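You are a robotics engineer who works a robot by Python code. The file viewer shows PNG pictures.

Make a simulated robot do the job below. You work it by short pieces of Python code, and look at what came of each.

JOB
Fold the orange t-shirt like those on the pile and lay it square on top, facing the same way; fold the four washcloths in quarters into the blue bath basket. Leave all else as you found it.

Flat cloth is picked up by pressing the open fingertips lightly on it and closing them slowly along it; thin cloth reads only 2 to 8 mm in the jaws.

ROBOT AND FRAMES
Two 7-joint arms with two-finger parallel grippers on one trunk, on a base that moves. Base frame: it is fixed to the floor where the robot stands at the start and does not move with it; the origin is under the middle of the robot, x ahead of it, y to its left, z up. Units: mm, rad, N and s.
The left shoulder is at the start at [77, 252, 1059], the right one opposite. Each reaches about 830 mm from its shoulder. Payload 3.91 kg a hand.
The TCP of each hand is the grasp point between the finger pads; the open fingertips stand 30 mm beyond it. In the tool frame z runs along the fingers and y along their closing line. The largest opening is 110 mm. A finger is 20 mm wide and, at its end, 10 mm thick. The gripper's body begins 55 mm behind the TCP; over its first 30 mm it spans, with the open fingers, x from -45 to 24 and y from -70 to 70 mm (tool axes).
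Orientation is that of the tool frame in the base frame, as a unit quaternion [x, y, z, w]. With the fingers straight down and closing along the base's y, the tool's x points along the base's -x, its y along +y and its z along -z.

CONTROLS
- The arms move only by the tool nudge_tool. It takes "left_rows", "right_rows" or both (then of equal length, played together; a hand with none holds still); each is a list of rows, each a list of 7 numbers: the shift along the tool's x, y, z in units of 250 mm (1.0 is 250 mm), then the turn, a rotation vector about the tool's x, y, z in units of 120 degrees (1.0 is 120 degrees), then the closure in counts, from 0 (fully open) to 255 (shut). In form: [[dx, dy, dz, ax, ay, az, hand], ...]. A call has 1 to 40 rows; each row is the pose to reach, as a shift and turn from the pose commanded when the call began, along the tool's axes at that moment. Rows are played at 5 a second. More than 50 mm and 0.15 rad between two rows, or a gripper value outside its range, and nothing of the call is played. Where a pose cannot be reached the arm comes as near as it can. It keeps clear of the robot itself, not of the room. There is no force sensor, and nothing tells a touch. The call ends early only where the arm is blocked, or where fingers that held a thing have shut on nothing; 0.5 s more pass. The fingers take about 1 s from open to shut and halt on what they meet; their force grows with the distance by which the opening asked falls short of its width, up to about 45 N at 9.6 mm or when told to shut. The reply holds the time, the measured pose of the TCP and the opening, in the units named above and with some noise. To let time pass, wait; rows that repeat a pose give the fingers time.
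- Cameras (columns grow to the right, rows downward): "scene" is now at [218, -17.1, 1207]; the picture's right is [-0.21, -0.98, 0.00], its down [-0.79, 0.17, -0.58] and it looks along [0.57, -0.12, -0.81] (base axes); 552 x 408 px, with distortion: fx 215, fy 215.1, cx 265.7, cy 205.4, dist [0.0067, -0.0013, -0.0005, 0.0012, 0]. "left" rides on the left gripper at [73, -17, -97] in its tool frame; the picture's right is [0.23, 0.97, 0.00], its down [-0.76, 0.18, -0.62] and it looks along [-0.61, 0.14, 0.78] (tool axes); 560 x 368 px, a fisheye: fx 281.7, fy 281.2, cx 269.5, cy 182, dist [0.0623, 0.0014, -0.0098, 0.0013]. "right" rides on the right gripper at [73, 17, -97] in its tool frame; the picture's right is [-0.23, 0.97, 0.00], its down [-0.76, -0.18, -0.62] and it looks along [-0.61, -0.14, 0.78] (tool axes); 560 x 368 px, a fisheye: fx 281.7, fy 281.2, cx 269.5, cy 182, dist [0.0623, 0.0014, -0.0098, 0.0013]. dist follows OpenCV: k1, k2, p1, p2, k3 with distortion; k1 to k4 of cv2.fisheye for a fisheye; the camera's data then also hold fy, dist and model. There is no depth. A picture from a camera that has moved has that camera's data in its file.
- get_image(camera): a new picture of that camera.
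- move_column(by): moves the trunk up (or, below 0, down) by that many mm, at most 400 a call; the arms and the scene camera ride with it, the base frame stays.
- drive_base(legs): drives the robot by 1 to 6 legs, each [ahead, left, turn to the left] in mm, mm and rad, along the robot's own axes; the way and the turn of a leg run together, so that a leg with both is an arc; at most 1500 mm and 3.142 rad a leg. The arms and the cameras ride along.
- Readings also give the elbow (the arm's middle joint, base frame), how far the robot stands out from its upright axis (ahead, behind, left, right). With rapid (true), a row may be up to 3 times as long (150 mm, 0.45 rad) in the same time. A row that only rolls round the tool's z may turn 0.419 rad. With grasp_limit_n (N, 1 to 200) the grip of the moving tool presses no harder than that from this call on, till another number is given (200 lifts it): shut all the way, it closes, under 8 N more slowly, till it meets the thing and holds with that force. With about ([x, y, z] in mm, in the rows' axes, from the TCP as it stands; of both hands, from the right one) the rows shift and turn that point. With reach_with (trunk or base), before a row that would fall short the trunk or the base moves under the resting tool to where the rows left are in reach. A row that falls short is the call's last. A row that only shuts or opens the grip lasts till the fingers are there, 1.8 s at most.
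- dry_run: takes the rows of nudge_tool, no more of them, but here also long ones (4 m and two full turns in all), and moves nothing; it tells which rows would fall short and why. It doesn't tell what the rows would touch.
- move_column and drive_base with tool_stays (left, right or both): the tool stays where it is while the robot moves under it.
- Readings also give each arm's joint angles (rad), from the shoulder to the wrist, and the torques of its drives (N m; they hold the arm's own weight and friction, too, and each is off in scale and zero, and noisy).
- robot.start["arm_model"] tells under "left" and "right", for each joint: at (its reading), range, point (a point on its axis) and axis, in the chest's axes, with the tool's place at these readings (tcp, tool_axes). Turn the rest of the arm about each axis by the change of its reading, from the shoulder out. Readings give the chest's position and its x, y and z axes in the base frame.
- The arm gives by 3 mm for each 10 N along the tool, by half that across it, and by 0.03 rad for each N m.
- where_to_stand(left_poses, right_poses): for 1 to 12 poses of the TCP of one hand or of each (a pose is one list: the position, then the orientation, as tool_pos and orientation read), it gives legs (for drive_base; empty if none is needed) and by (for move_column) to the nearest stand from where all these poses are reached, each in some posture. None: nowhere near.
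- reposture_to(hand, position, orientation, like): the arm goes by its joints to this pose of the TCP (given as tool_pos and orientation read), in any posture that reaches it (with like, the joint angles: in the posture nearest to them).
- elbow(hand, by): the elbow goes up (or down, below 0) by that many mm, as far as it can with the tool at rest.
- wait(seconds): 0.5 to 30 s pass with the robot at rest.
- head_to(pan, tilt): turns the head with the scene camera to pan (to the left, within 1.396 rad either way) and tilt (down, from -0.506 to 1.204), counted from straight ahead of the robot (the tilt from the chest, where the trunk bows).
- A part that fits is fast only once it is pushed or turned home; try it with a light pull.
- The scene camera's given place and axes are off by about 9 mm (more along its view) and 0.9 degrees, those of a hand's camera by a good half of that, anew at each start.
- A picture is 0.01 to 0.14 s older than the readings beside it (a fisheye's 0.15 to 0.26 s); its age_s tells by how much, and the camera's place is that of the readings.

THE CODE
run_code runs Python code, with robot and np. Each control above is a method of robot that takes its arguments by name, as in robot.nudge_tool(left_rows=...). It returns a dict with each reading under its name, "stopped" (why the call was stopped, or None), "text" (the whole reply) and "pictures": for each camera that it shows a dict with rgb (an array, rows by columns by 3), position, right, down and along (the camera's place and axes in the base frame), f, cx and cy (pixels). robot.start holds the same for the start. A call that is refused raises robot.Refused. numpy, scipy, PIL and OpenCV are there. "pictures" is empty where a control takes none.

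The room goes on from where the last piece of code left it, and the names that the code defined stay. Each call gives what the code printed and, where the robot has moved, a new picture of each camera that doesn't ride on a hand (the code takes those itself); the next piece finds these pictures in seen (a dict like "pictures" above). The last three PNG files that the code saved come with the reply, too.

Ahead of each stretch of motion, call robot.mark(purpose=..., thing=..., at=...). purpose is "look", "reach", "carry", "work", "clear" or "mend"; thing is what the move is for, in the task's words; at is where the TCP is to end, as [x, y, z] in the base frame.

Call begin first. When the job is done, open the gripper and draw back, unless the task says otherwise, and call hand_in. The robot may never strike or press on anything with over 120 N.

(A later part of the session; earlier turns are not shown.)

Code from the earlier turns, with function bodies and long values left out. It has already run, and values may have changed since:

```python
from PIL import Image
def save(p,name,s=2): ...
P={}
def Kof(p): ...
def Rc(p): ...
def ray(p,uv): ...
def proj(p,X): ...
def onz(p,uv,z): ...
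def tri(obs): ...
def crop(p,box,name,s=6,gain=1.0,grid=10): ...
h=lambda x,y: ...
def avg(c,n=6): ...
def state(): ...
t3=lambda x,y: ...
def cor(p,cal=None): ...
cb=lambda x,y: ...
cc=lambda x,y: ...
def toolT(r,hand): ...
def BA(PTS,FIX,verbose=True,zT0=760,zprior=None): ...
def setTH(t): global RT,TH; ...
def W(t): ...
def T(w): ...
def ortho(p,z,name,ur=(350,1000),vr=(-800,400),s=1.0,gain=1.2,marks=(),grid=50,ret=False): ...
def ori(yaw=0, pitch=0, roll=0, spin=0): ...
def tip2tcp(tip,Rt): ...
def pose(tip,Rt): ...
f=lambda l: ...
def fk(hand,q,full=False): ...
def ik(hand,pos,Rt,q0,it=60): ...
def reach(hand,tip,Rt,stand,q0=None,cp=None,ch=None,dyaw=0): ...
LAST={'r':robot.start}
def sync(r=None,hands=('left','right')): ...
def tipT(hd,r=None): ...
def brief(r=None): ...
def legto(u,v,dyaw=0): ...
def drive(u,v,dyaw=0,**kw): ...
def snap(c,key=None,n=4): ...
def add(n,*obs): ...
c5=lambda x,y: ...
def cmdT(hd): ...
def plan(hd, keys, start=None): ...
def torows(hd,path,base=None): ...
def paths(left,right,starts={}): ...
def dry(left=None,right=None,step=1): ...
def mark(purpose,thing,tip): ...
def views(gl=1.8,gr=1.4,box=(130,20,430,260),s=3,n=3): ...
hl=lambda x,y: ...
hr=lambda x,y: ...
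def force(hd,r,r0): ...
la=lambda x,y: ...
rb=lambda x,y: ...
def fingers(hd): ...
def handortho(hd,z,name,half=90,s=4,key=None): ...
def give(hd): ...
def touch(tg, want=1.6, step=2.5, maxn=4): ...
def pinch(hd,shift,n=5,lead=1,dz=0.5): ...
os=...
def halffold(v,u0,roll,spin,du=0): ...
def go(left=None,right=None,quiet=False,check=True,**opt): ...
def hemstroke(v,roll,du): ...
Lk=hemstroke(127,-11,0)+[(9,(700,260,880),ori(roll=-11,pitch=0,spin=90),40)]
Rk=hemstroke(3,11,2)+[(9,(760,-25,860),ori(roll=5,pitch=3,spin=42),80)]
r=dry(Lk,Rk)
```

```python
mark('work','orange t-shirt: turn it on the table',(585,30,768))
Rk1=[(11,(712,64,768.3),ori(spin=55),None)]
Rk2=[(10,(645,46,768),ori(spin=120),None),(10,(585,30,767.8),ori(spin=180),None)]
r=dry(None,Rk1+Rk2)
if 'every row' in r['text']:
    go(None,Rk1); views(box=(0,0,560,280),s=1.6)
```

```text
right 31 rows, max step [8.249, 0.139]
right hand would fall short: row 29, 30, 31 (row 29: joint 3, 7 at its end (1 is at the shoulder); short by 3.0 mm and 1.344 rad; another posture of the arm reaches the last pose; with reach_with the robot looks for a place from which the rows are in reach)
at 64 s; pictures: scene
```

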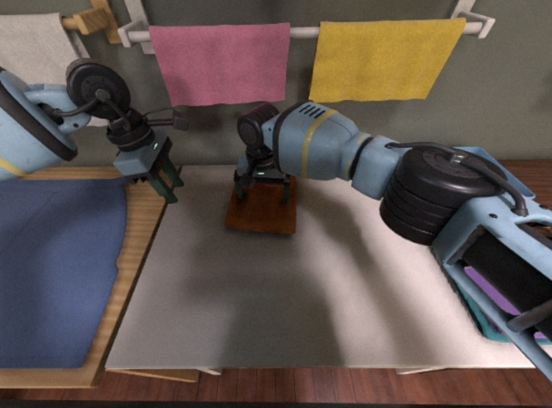

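```python
go(None,Rk1); views(box=(0,0,560,280),s=1.6)
r=dry(None,Rk2)
```

```text
t 66.1 stopped None base [151.2  63.7] -0.008 chest [ 210.9   60.  1070.4]
  left tip [700.1 261.3 880.1] z-ax [0.0, -0.19, -0.98] w 38.8 meas-cmd [0.1 1.2 0.2] q [2.06, 0.78, -1.36, 1.68, -1.49, 1.58, -0.65] tau [18.8, 0.6, 8.4, 1.9, 0.2, -0.3, 0.0]
  right tip [713.5  64.3 771.4] z-ax [0.01, -0.0, -1.0] w 109.8 meas-cmd [1.4 0.4 3.1] q [2.02, 0.11, -1.61, 1.25, 1.48, -1.48, 0.19] tau [17.5, -0.7, 5.3, 0.4, 0.3, -0.1, -0.0]
right 20 rows, max step [9.239, 0.151]
every row is in reach
at 69 s; pictures: scene, hands.png, scene2.png
```

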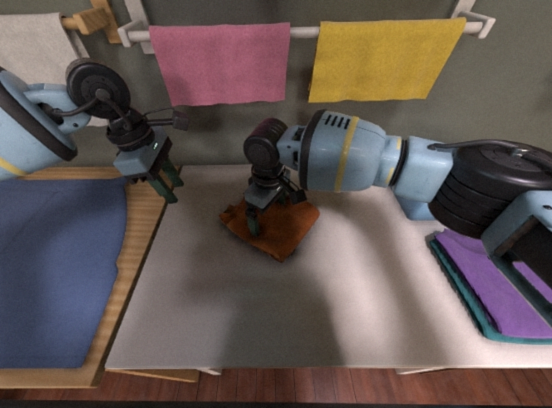

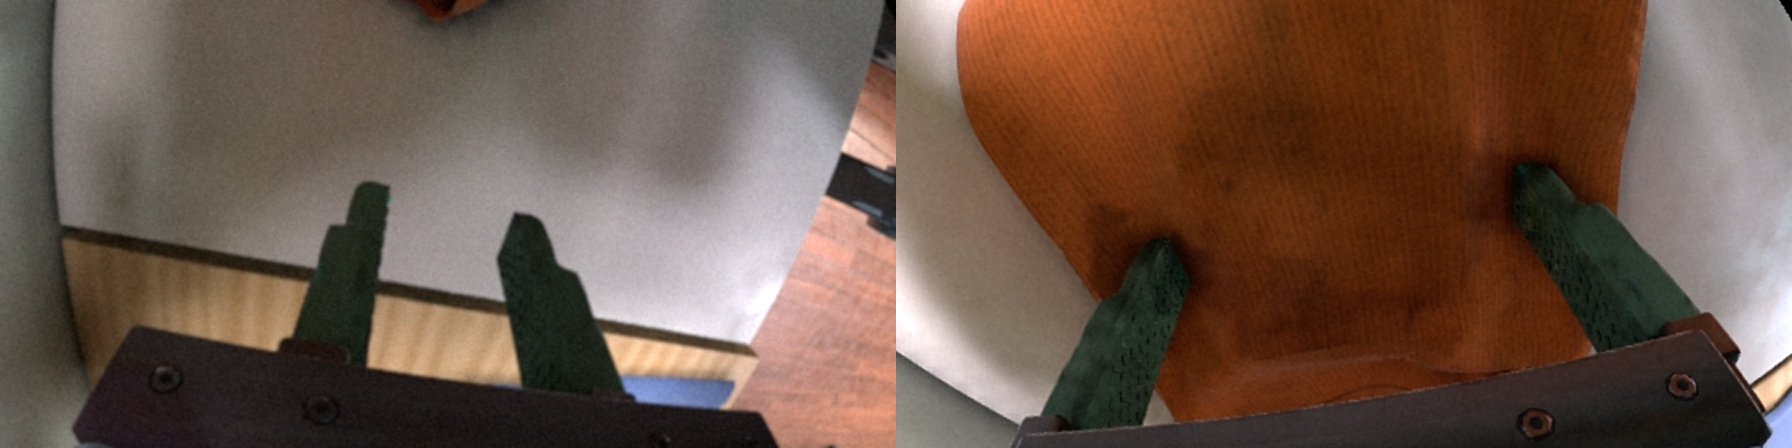

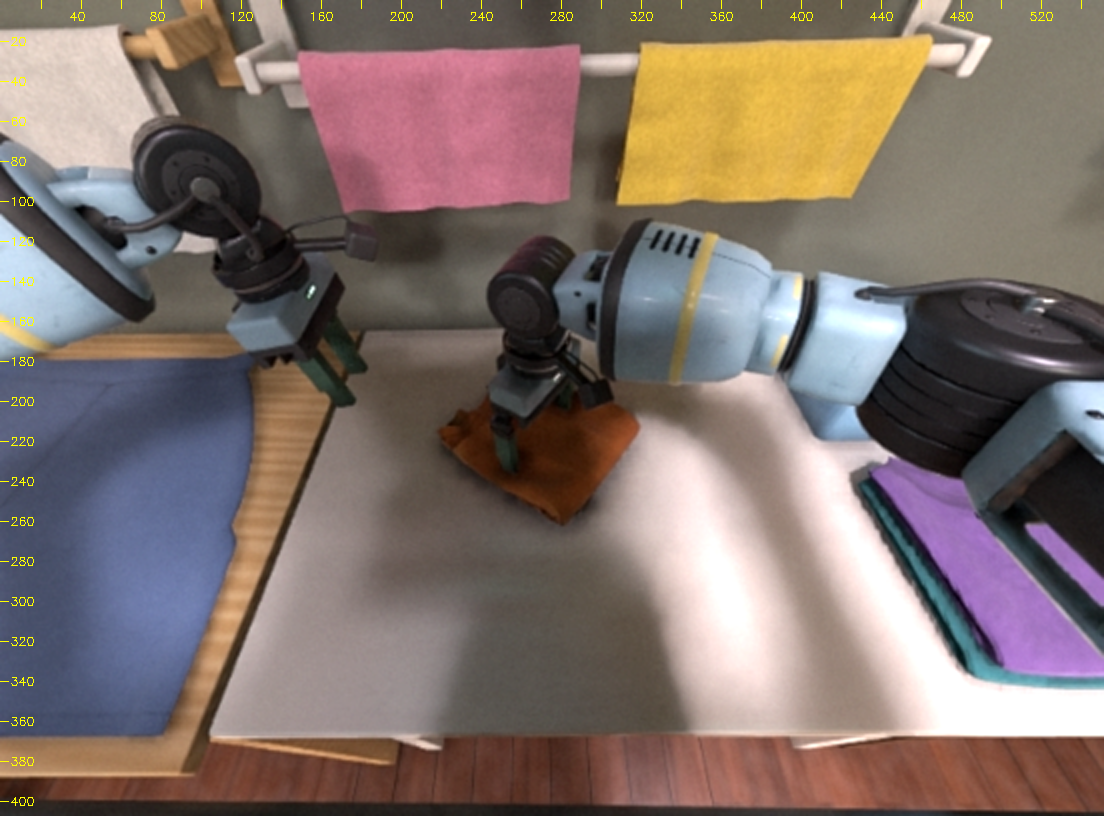

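```python
Rk2=[(11,(645,46,768),ori(spin=120),None),(11,(585,30,767.8),ori(spin=181),None)]
go(None,Rk2,quiet=True)
mark('reach','orange t-shirt (fold edge)',(680,-30,800))
Rk=[(2,(585,30,805),None,None),(9,(650,-90,850),ori(roll=8,spin=130),55)]
Lk=[(2,None,None,None),(9,(680,190,850),ori(roll=-11,spin=90),50)]
r=dry(Lk,Rk)
if 'every row' in r['text']:
    go(Lk,Rk); views(box=(0,0,560,280),s=1.6); ortho(P['s'],772,'a.png',ur=(400,780),vr=(-150,210),s=2.7,gain=2)
```

```text
left 11 rows, max step [13.069, 0.0]
right 11 rows, max step [23.858, 0.149]
every row is in reach
t 78.5 stopped None base [151.2  63.7] -0.008 chest [ 211.3   60.  1070.9]
  left tip [680.5 191.3 850. ] z-ax [0.01, -0.19, -0.98] w 48.6 meas-cmd [ 0.4  1.4 -0. ] q [2.01, 0.66, -1.39, 1.75, -1.56, 1.52, -0.48] tau [18.6, 0.8, 8.4, 2.3, 0.1, -0.3, 0.1]
  right tip [650.7 -89.9 850.3] z-ax [-0.0, 0.14, -0.99] w 55.0 meas-cmd [ 0.8 -0.   0.3] q [2.15, 0.71, -1.56, 1.86, 1.64, -1.46, -1.13] tau [17.7, -0.5, 7.8, -0.6, 0.0, 0.1, 0.1]
at 78 s; pictures: scene, hands.png, scene2.png, a.png
```

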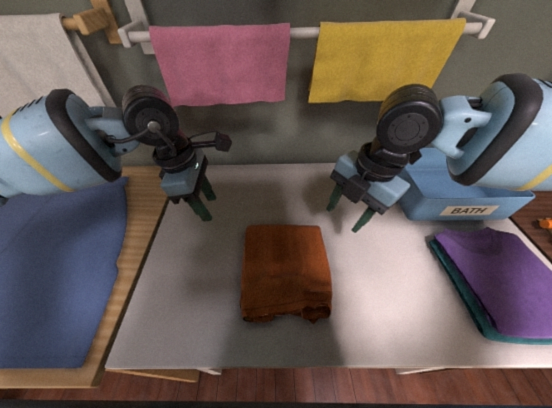

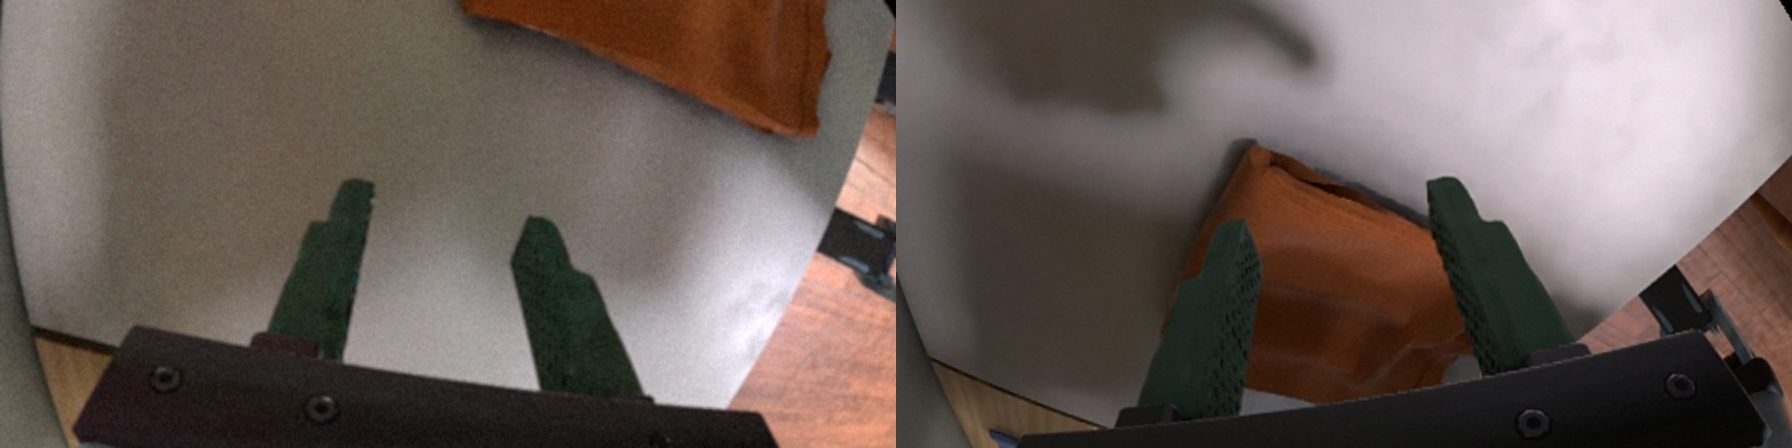

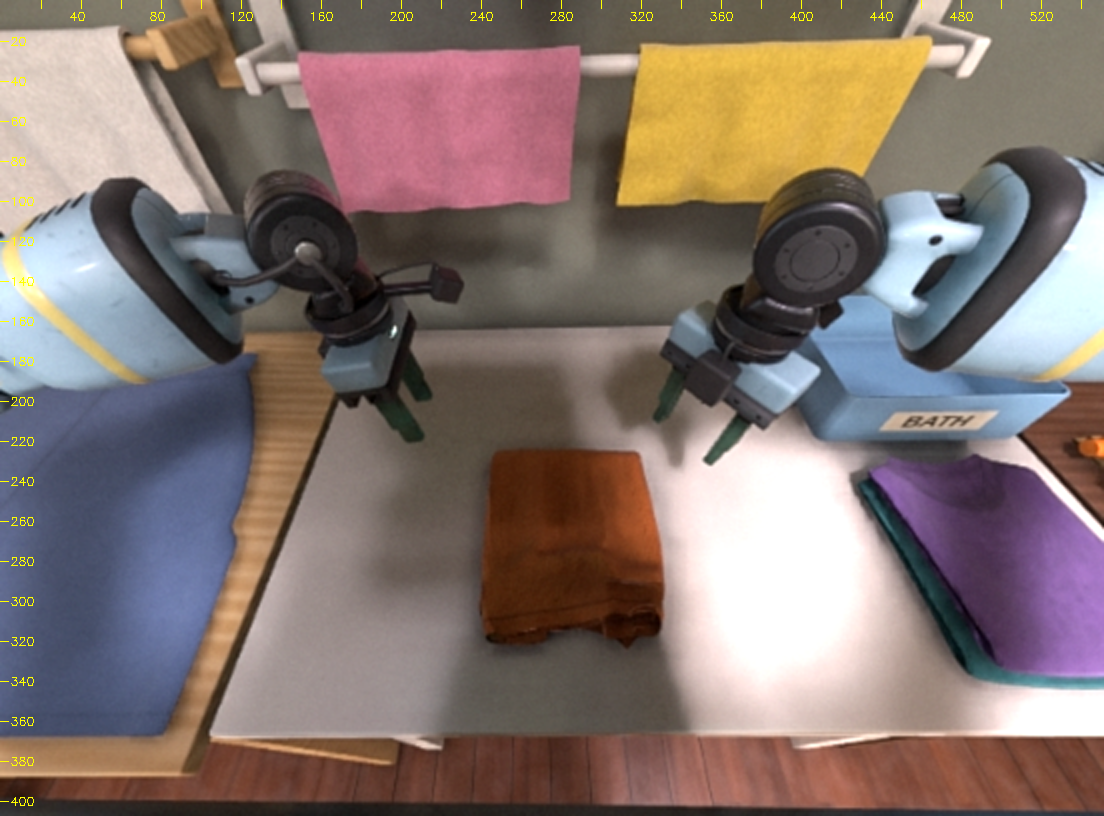

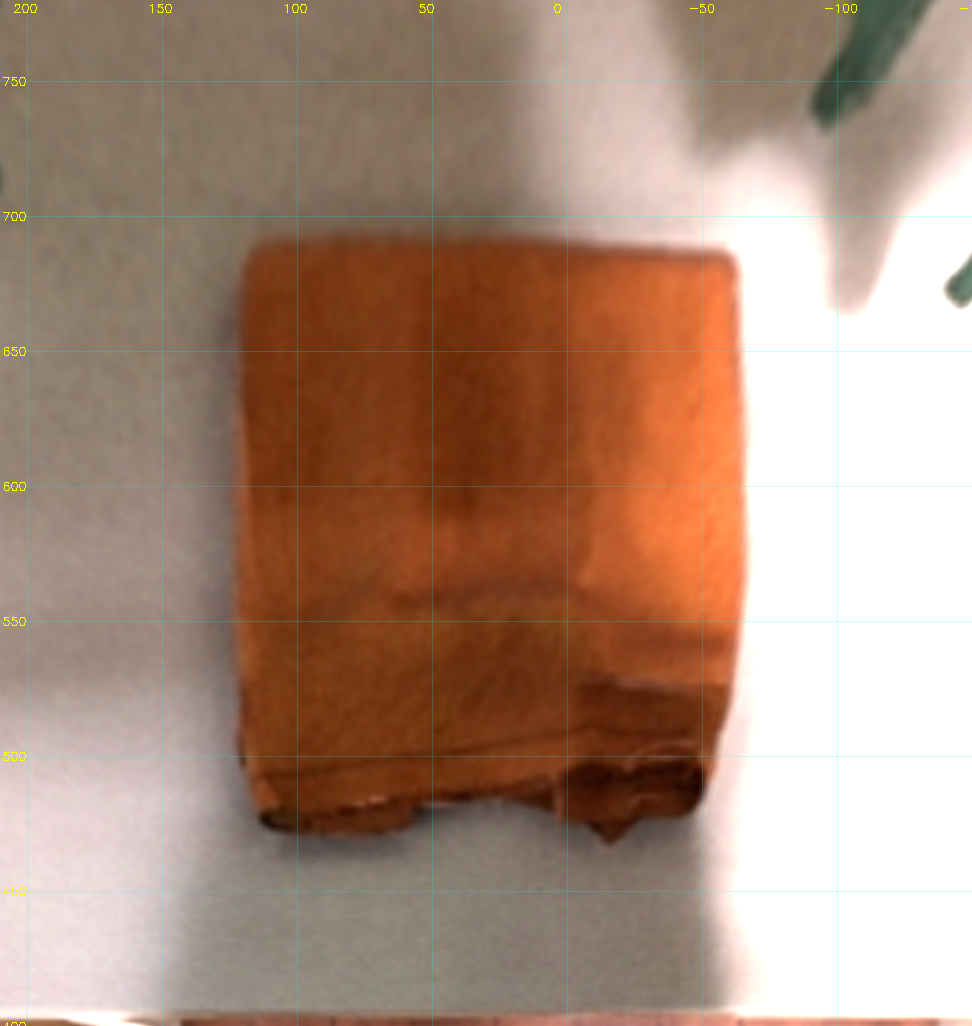

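```python
P['s5']=P['s']
ortho(P['s'],797,'b.png',ur=(400,750),vr=(-560,-250),s=2.8,gain=1.3)
robot.mark(purpose='look',thing='floor beside the robot, way to the pile',at=[float(x) for x in LAST['r']['right_tool_pos']])
LAST['r']=robot.head_to(pan=-1.3,tilt=0.95)
p=snap('scene','sr'); crop(p,(0,0,552,408),'a.png',2,1.5,20)
ortho(p,0,'c.png',ur=(-500,700),vr=(-1300,0),s=.6,gain=1.6,grid=100)
```

```text
at 80 s; pictures: scene, b.png, a.png, c.png
```

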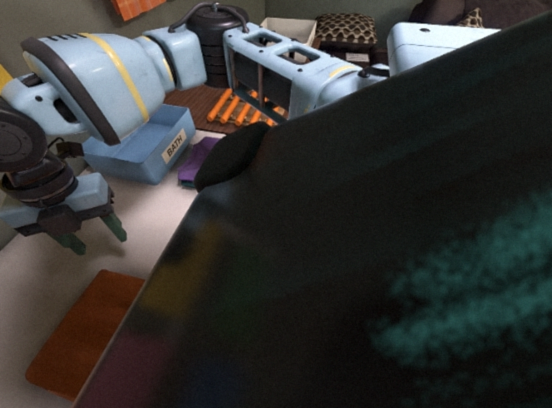

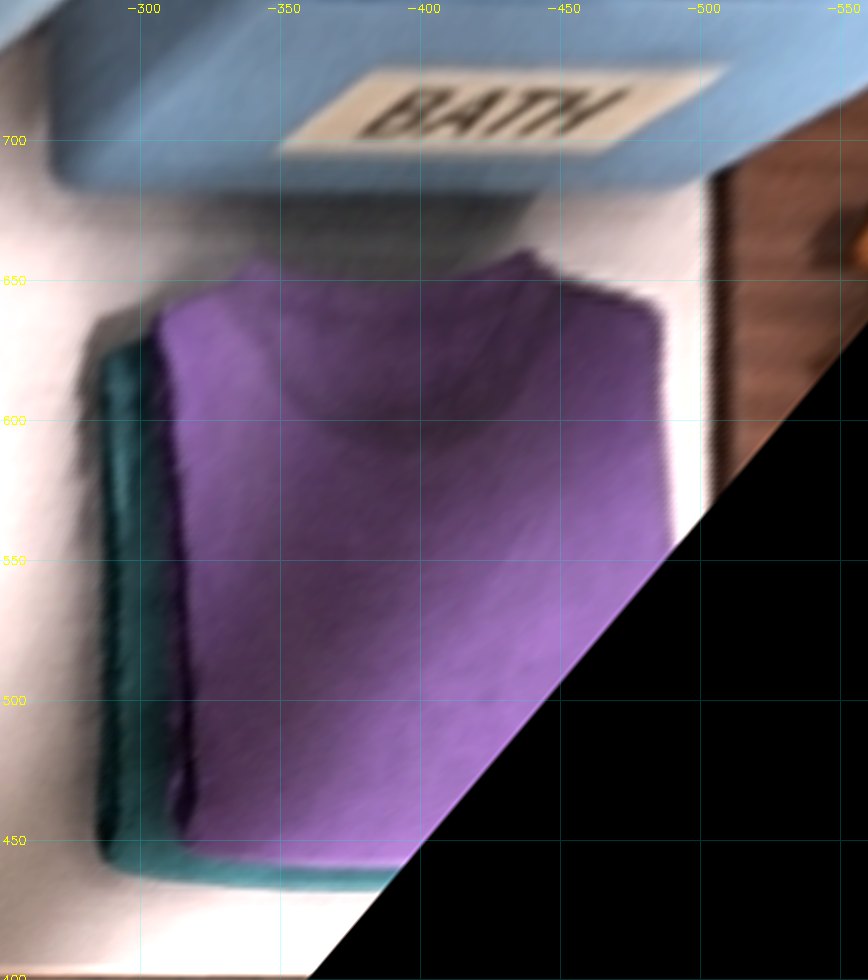

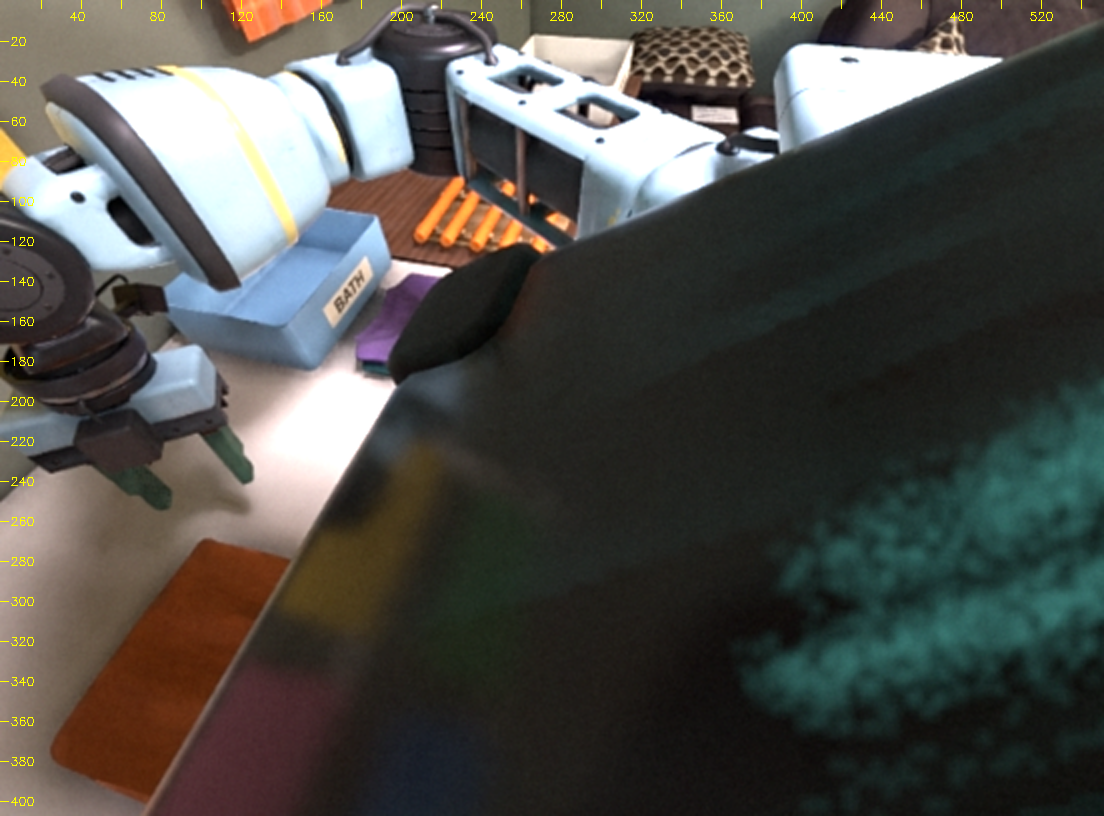

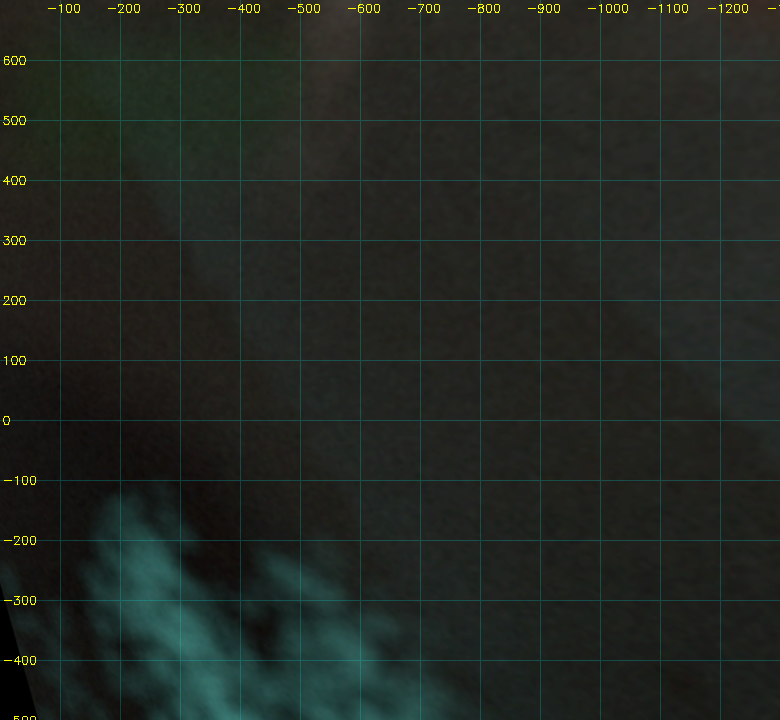

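```python
def handcam(hd,tip,Rt):
    ref=P['left' if hd=='left' else 'right']; p0,R0_=toolT(robot.start,hd)
    q=dict(ref); Rm=RT@Rt; tcp=W(tip2tcp(tip,Rt))
    q['position']=tcp+Rm@(R0_.T@(ref['position']-p0))
    for k in('right','down','along'): q[k]=Rm@(R0_.T@ref[k])
    return q
q=cor(handcam('left',(461.6,134.9,835.2),ori(roll=-12,spin=-55)))
print(T(onz(q,[(57,137),(88,200),(2,108),(2,2),(2,60),(120,2)],0)))
LAST['r']=robot.head_to(pan=-0.1,tilt=0.85)
```

```text
[[   56.5 -1413.2     0. ]
 [  444.4 -1881.4    -0. ]
 [ -394.6 -1575.6     0. ]
 [ -524.8  -826.3     0. ]
 [ -444.2 -1169.6     0. ]
 [   48.3  -411.6     0. ]]
at 82 s; pictures: scene
```

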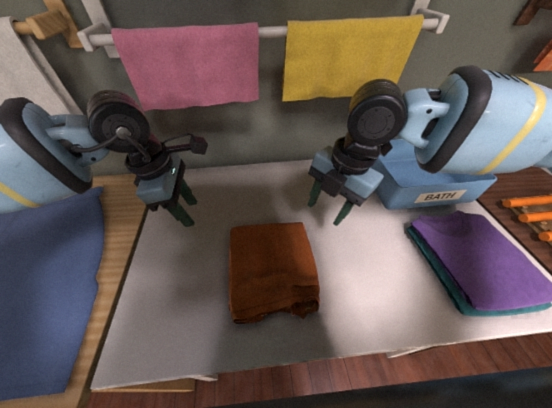

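```python
P['s6']=snap('scene')
mark('reach','orange t-shirt (fold edge)',(672,95,770))
Lk=[(8,(673,95,794),ori(roll=-11,pitch=-8,spin=90),42)]
Rk=[(8,(670,-38,794),ori(roll=11,pitch=-8,spin=90),42)]
r=dry(Lk,Rk)
if 'every row' in r['text']:
    go(Lk,Rk); sync(); views(); handortho('left',773,'a.png'); handortho('right',773,'b.png')
    Image.fromarray(np.hstack([np.array(Image.open('a.png')),np.array(Image.open('b.png'))])).save('b.png'); os.remove('a.png')
```

```text
left 8 rows, max step [20.295, 0.026]
right 8 rows, max step [14.636, 0.13]
every row is in reach
t 84.3 stopped None base [151.2  63.7] -0.008 chest [ 211.5   60.2 1069.8]
  left tip [673.9  96.3 793.7] z-ax [-0.14, -0.19, -0.97] w 41.6 meas-cmd [ 0.9  1.3 -0.3] q [1.95, 0.37, -1.46, 1.5, -1.54, 1.49, -0.46] tau [20.5, 0.6, 8.3, 3.0, 0.2, -0.3, 0.0]
  right tip [670.1 -37.3 794. ] z-ax [-0.14, 0.19, -0.97] w 42.0 meas-cmd [-0.   0.7  0. ] q [2.05, 0.52, -1.6, 1.6, 1.71, -1.4, -0.54] tau [20.0, 0.6, 7.8, 0.4, 0.2, 0.2, 0.1]
at 84 s; pictures: scene, hands.png, scene2.png, b.png
```

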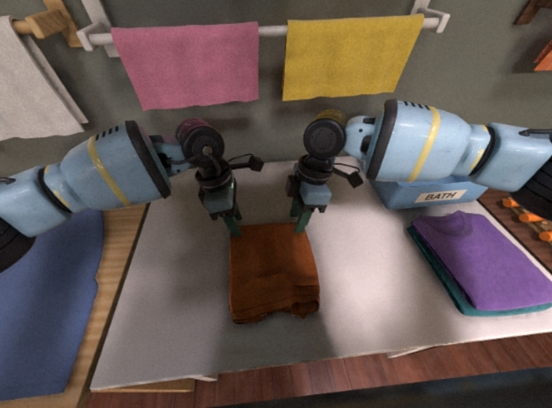

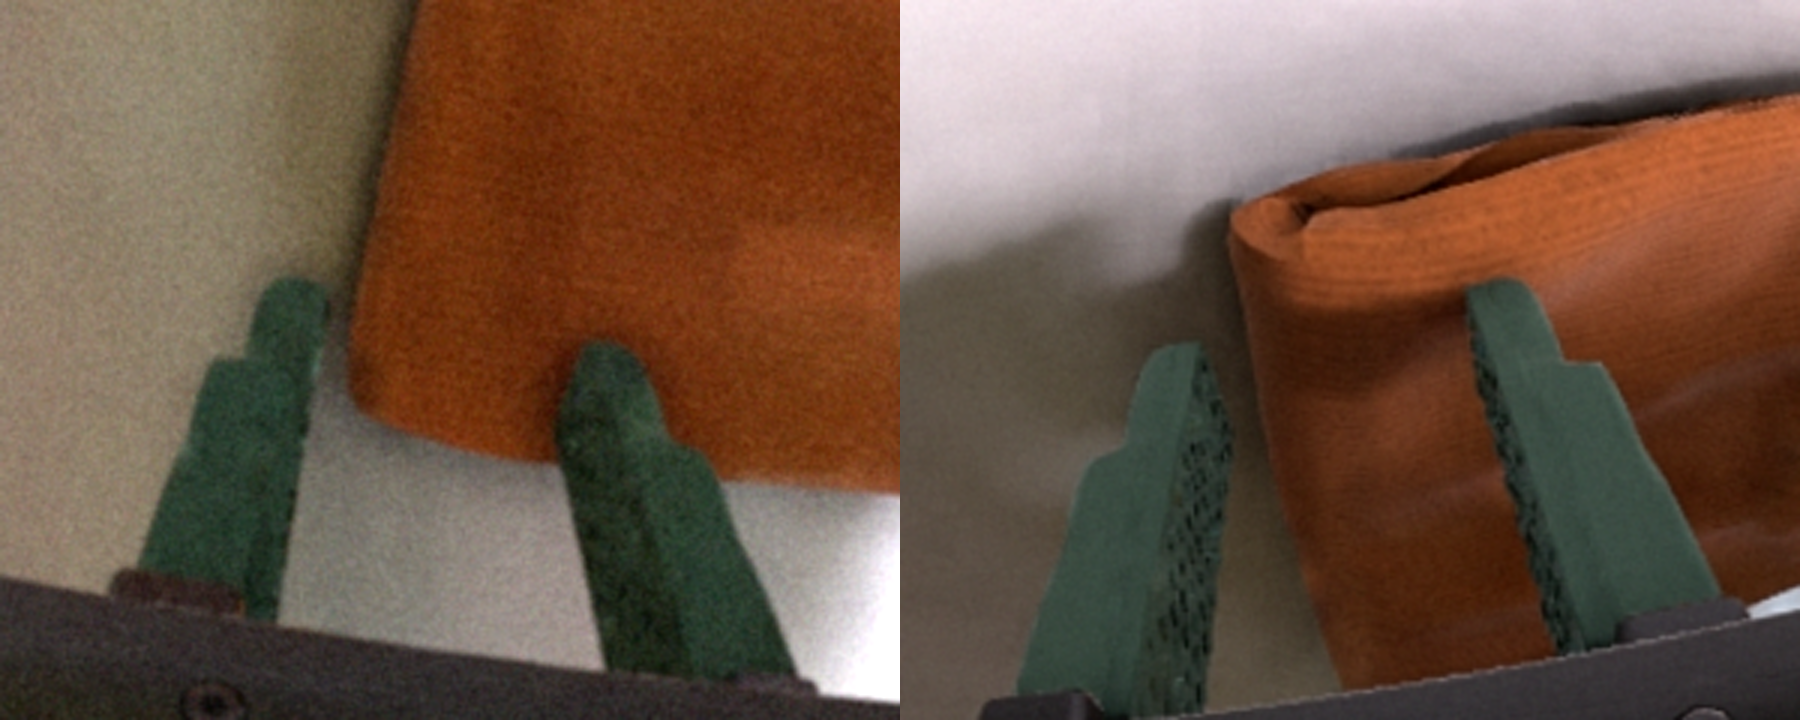

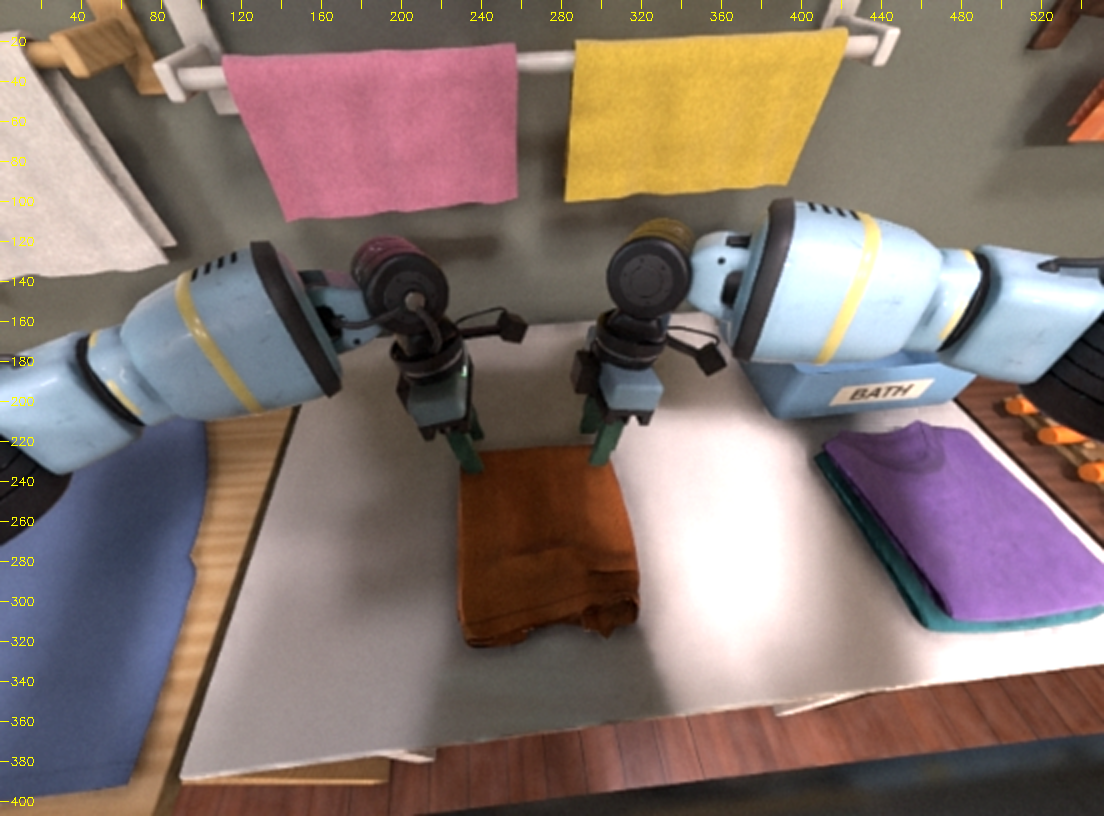

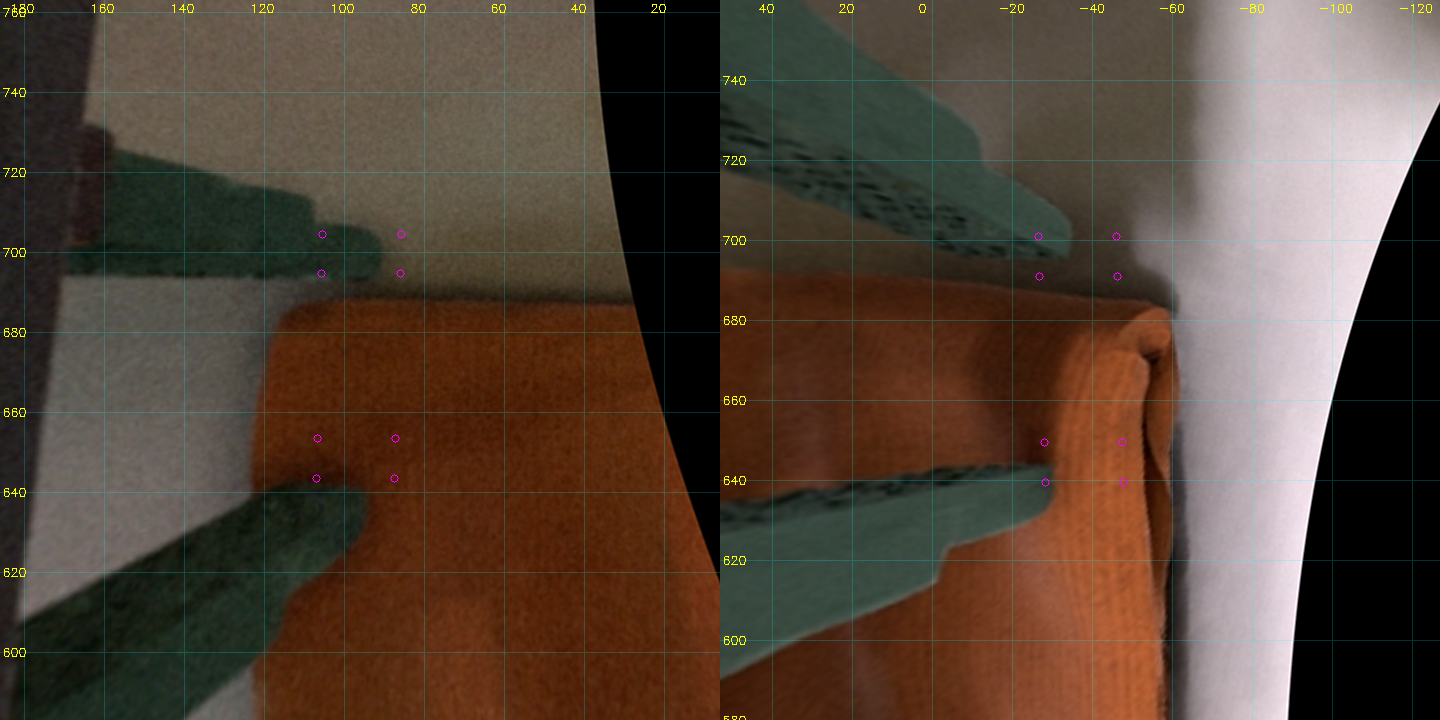

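```python
go([(3,(670,95,778),None,None)],[(3,(668,-37,778),None,None)],quiet=True)
touch({'left':(670,95,766),'right':(668,-37,765)},want=2.0,step=2)
mark('carry','orange t-shirt to the pile',(460,-400,815))
Lk=pinch('left',(4,0,0),n=6,dz=0)+[(1,None,None,None),(3,(664,95,800),None,None)]
Rk=pinch('right',(4,0,0),n=6,dz=0)+[(1,None,None,None),(3,(662,-37,800),None,None)]
go(Lk,Rk); views()
```

```text
give {'left': np.float64(3.5), 'right': np.float64(2.9)} {'left': np.float64(769.5), 'right': np.float64(767.9)}
t 89.5 stopped None base [151.3  63.6] -0.008 chest [ 211.3   60.1 1070.1]
  left tip [663.6  94.2 800.2] z-ax [-0.14, -0.19, -0.97] w 6.9 meas-cmd [-0.5 -0.7  0.2] q [1.95, 0.38, -1.45, 1.56, -1.54, 1.5, -0.42] tau [20.1, 0.7, 8.1, 2.3, 0.2, -0.0, 0.0]
  right tip [662.3 -38.  800.7] z-ax [-0.14, 0.18, -0.97] w 7.1 meas-cmd [ 0.4 -0.8  0.7] q [2.06, 0.54, -1.6, 1.64, 1.72, -1.4, -0.51] tau [19.4, -0.0, 7.6, -0.3, 0.2, -0.1, 0.2]
at 90 s; pictures: scene, hands.png, scene2.png
```

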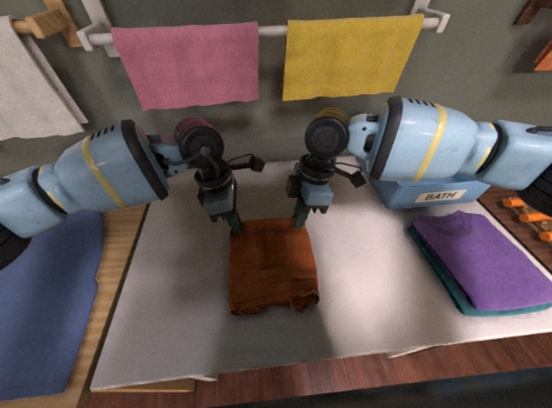

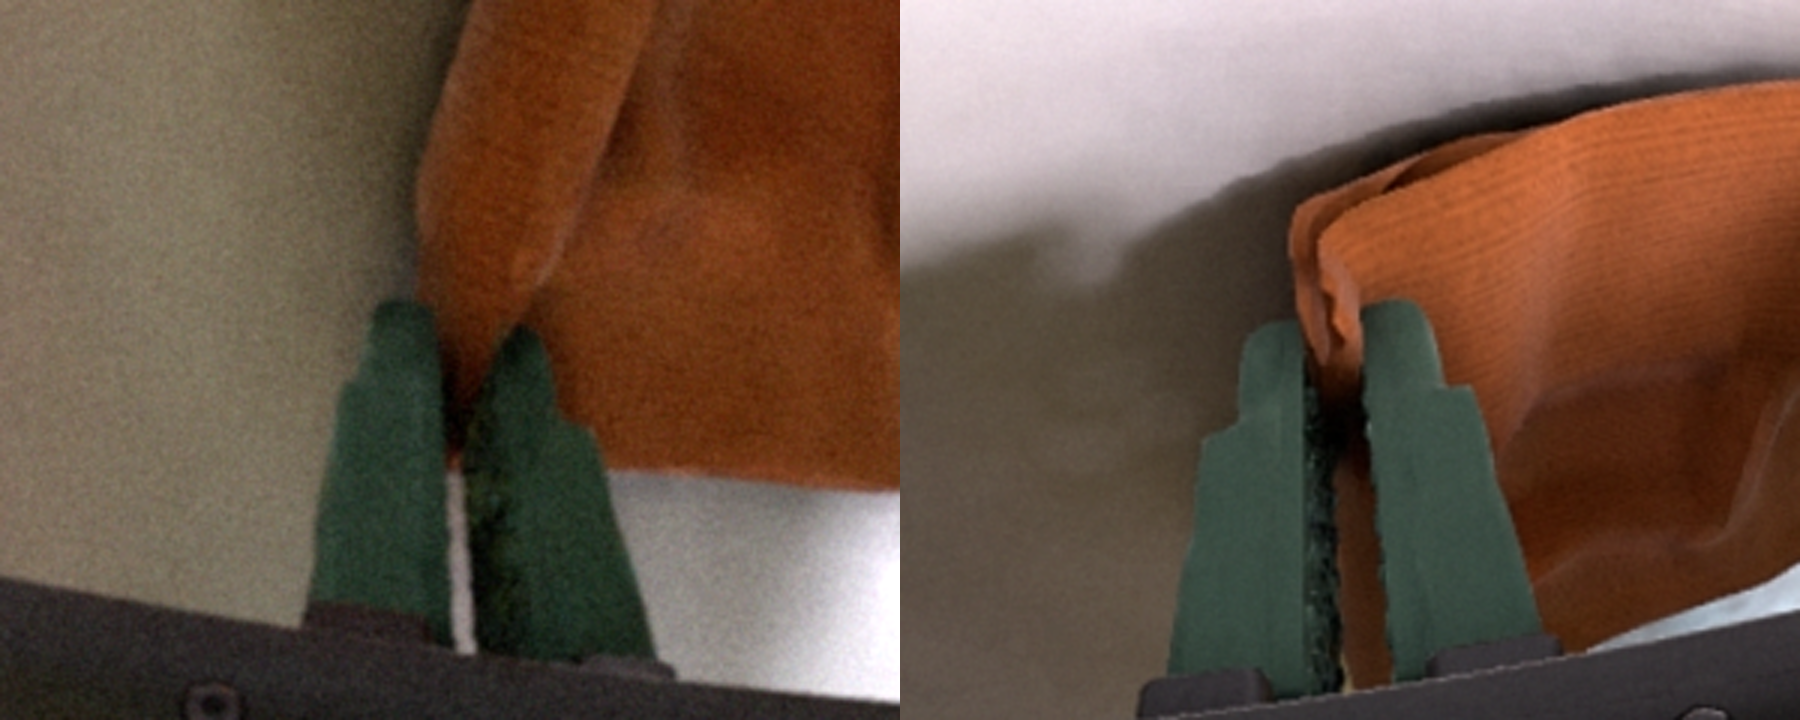

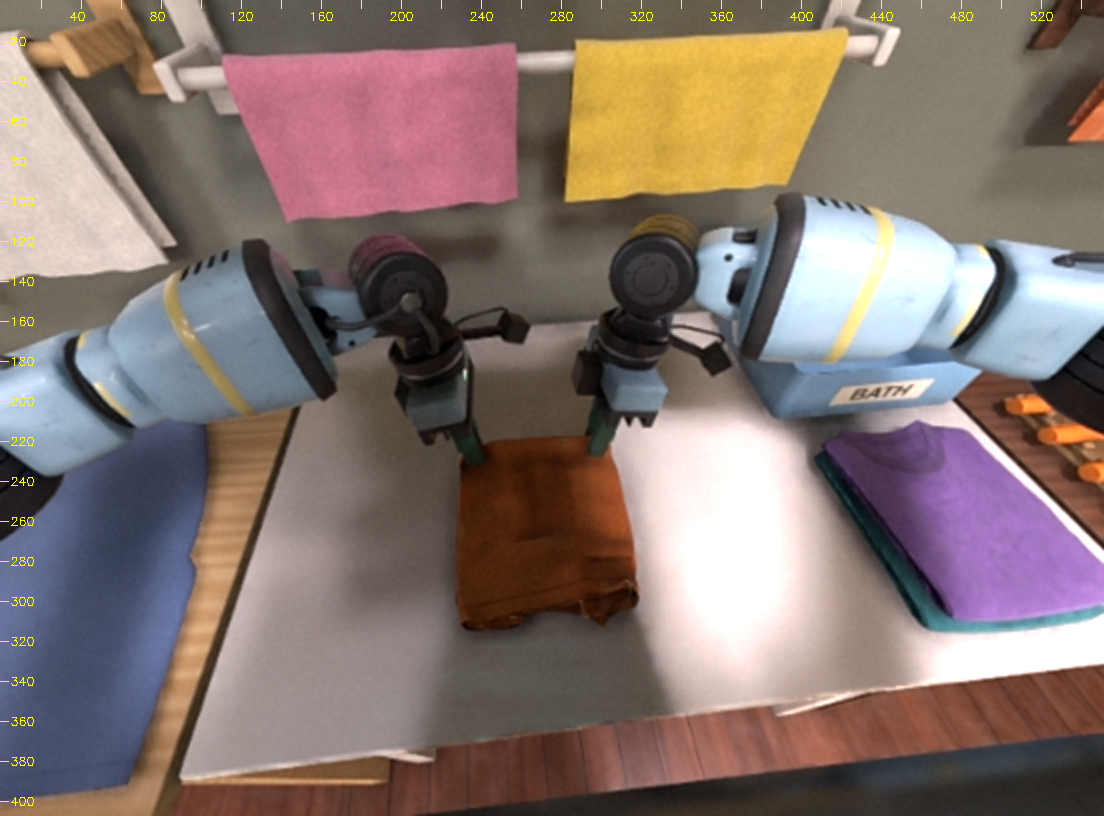

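```python
Lk=[(4,(645,95,880),ori(roll=-11,pitch=0,spin=90),None),(7,(650,95,1035),ori(roll=-11,pitch=20,spin=90),None)]
Rk=[(4,(643,-37,880),ori(roll=11,pitch=0,spin=90),None),(7,(649,-37,1035),ori(roll=11,pitch=20,spin=90),None)]
r=dry(Lk,Rk)
if 'every row' in r['text']:
    go(Lk,Rk); views(box=(0,0,560,280),s=1.6)
for nm,a,b in [('tipL',(-344,662),(-340,658)),('tipR',(-445,665),(-437,661)),('shR',(-493,645),(-486,641)),('shL',(-311,641),(-306,637)),('NL',(-321,452),(-316,449))]:
    x,e=tri([(cor(P['r4']),proj(cor(P['r4']),W((a[1],a[0],797)))),(cor(P['s5']),proj(cor(P['s5']),W((b[1],b[0],797))))]); print(nm,T(x),e)
print(T(onz(cor(P['s6']),[h(838,433),h(918,423),h(968,430),h(826,441),h(953,619),h(1100,603)],795)))
```

```text
left 11 rows, max step [29.16, 0.067]
right 11 rows, max step [29.155, 0.067]
every row is in reach
t 92.3 stopped None base [151.2  63.7] -0.008 chest [ 211.3   60.2 1070. ]
  left tip [ 649.6   95.6 1035.3] z-ax [0.34, -0.18, -0.92] w 6.9 meas-cmd [-0.4  0.6  0.3] q [2.36, 0.44, -1.27, 1.88, -1.58, 1.66, -0.08] tau [17.1, 1.0, 7.9, 0.2, -0.4, -0.2, 0.0]
  right tip [ 650.3  -37.4 1035.3] z-ax [0.34, 0.17, -0.93] w 7.0 meas-cmd [ 1.4 -0.2  0.4] q [2.48, 0.62, -1.41, 1.95, 1.67, -1.55, -0.18] tau [17.2, 0.2, 7.0, -2.6, -0.5, 0.2, 0.1]
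tipL [ 655.2 -335.9  803.6] [array([ 0.7, -1.4]), array([ 0.6, -0.6])]
tipR [ 625.  -375.   848.5] [array([0.2, 0.2]), array([0.2, 0.1])]
shR [ 626.  -452.7  822.4] [array([-0.5, -0.9]), array([-0.3, -0.6])]
shL [ 648.9 -321.1  781.8] [array([ 0.1, -1.7]), array([ 0.2, -0.8])]
NL [ 450.8 -327.7  786.4] [array([ 1.6, -0.4]), array([1.3, 0.1])]
[[ 654.5 -337.4  795. ]
 [ 658.2 -441.   795. ]
 [ 641.4 -491.7  795. ]
 [ 644.7 -316.8  795. ]
 [ 446.3 -320.4  795. ]
 [ 445.4 -459.   795. ]]
at 93 s; pictures: scene, hands.png, scene2.png
```

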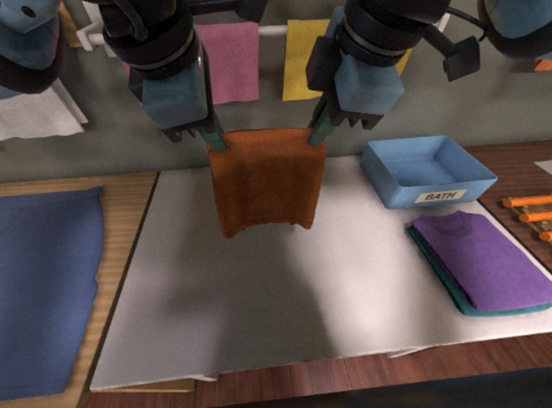

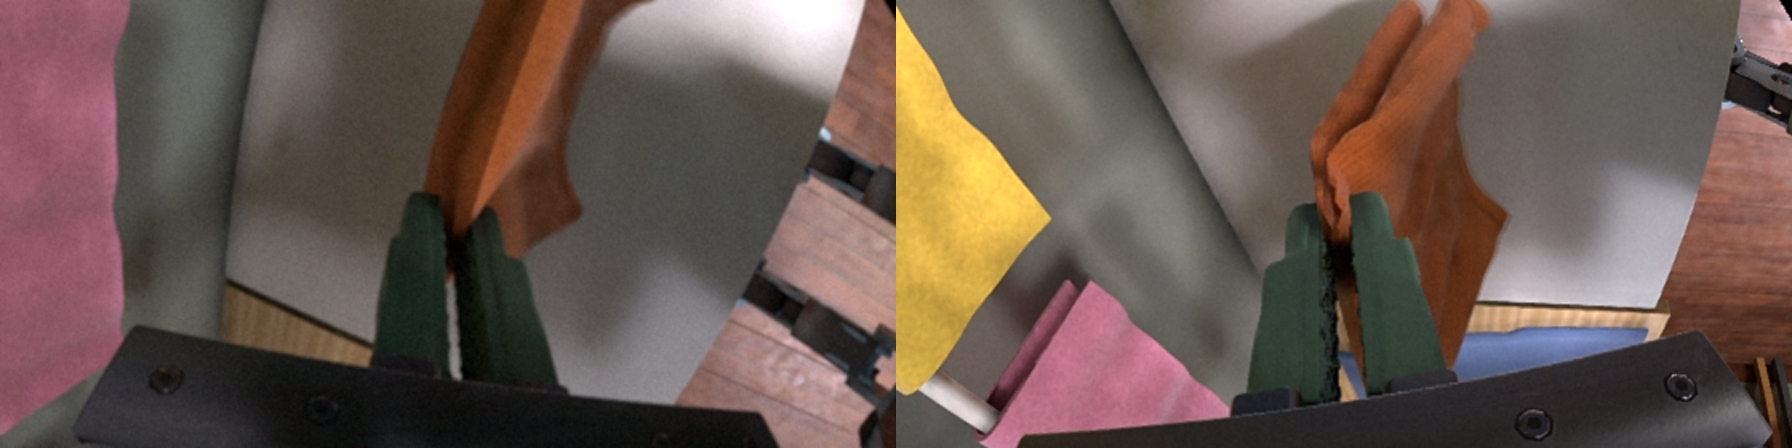

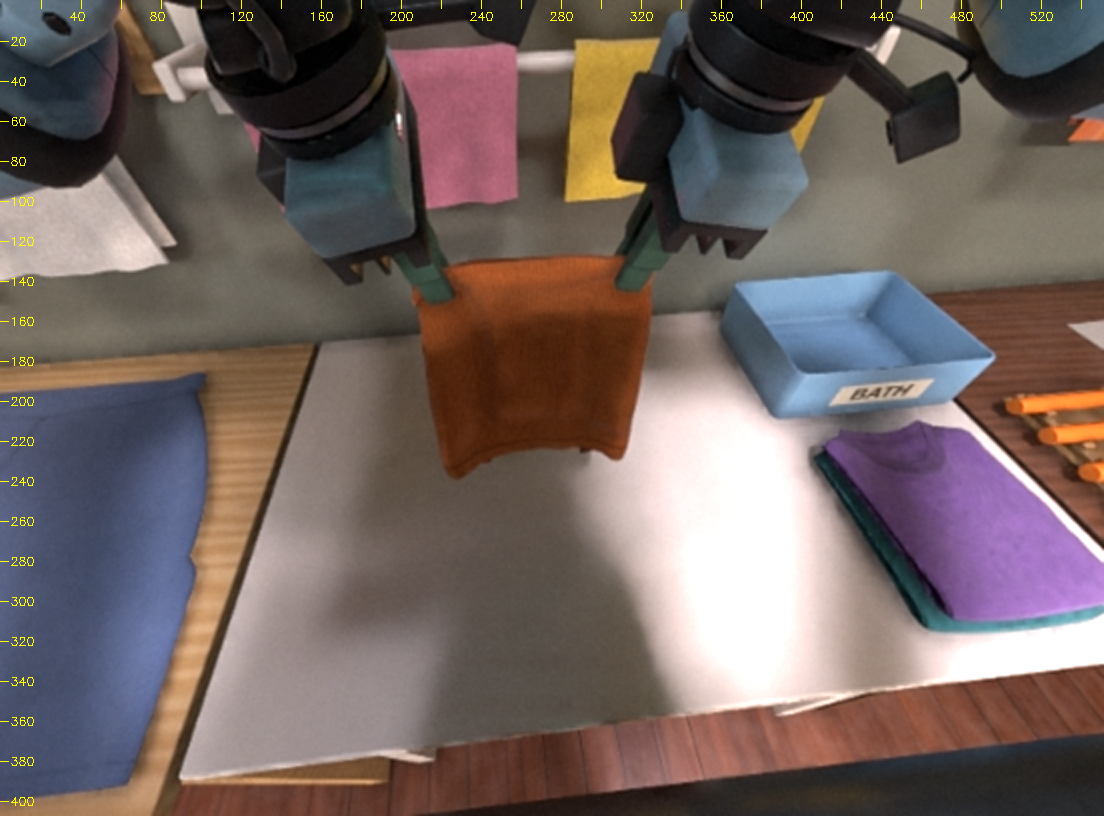

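```python
r=drive(30,-368)
views(box=(0,0,560,280),s=1.6); P['s7']=P['s']
ortho(P['s'],795,'a.png',ur=(400,750),vr=(-560,-250),s=2.8,gain=1.3)
```

```text
t 99.8 stopped None base [  30.2 -368.7] 0.006 chest [  92.  -365.8 1069.7]
  left tip [ 529.6 -324.7 1034.6] z-ax [0.34, -0.18, -0.92] w 6.9 meas-cmd [0. 0. 0.] q [2.36, 0.44, -1.27, 1.88, -1.58, 1.66, -0.08] tau [17.5, 1.0, 8.0, -0.3, -0.4, -0.3, 0.0]
  right tip [ 532.1 -457.2 1035.2] z-ax [0.34, 0.18, -0.92] w 7.0 meas-cmd [0. 0. 0.] q [2.48, 0.62, -1.41, 1.95, 1.67, -1.55, -0.18] tau [16.9, -0.6, 7.0, -2.9, -0.4, 0.1, 0.1]
at 101 s; pictures: scene, hands.png, scene2.png, a.png
```

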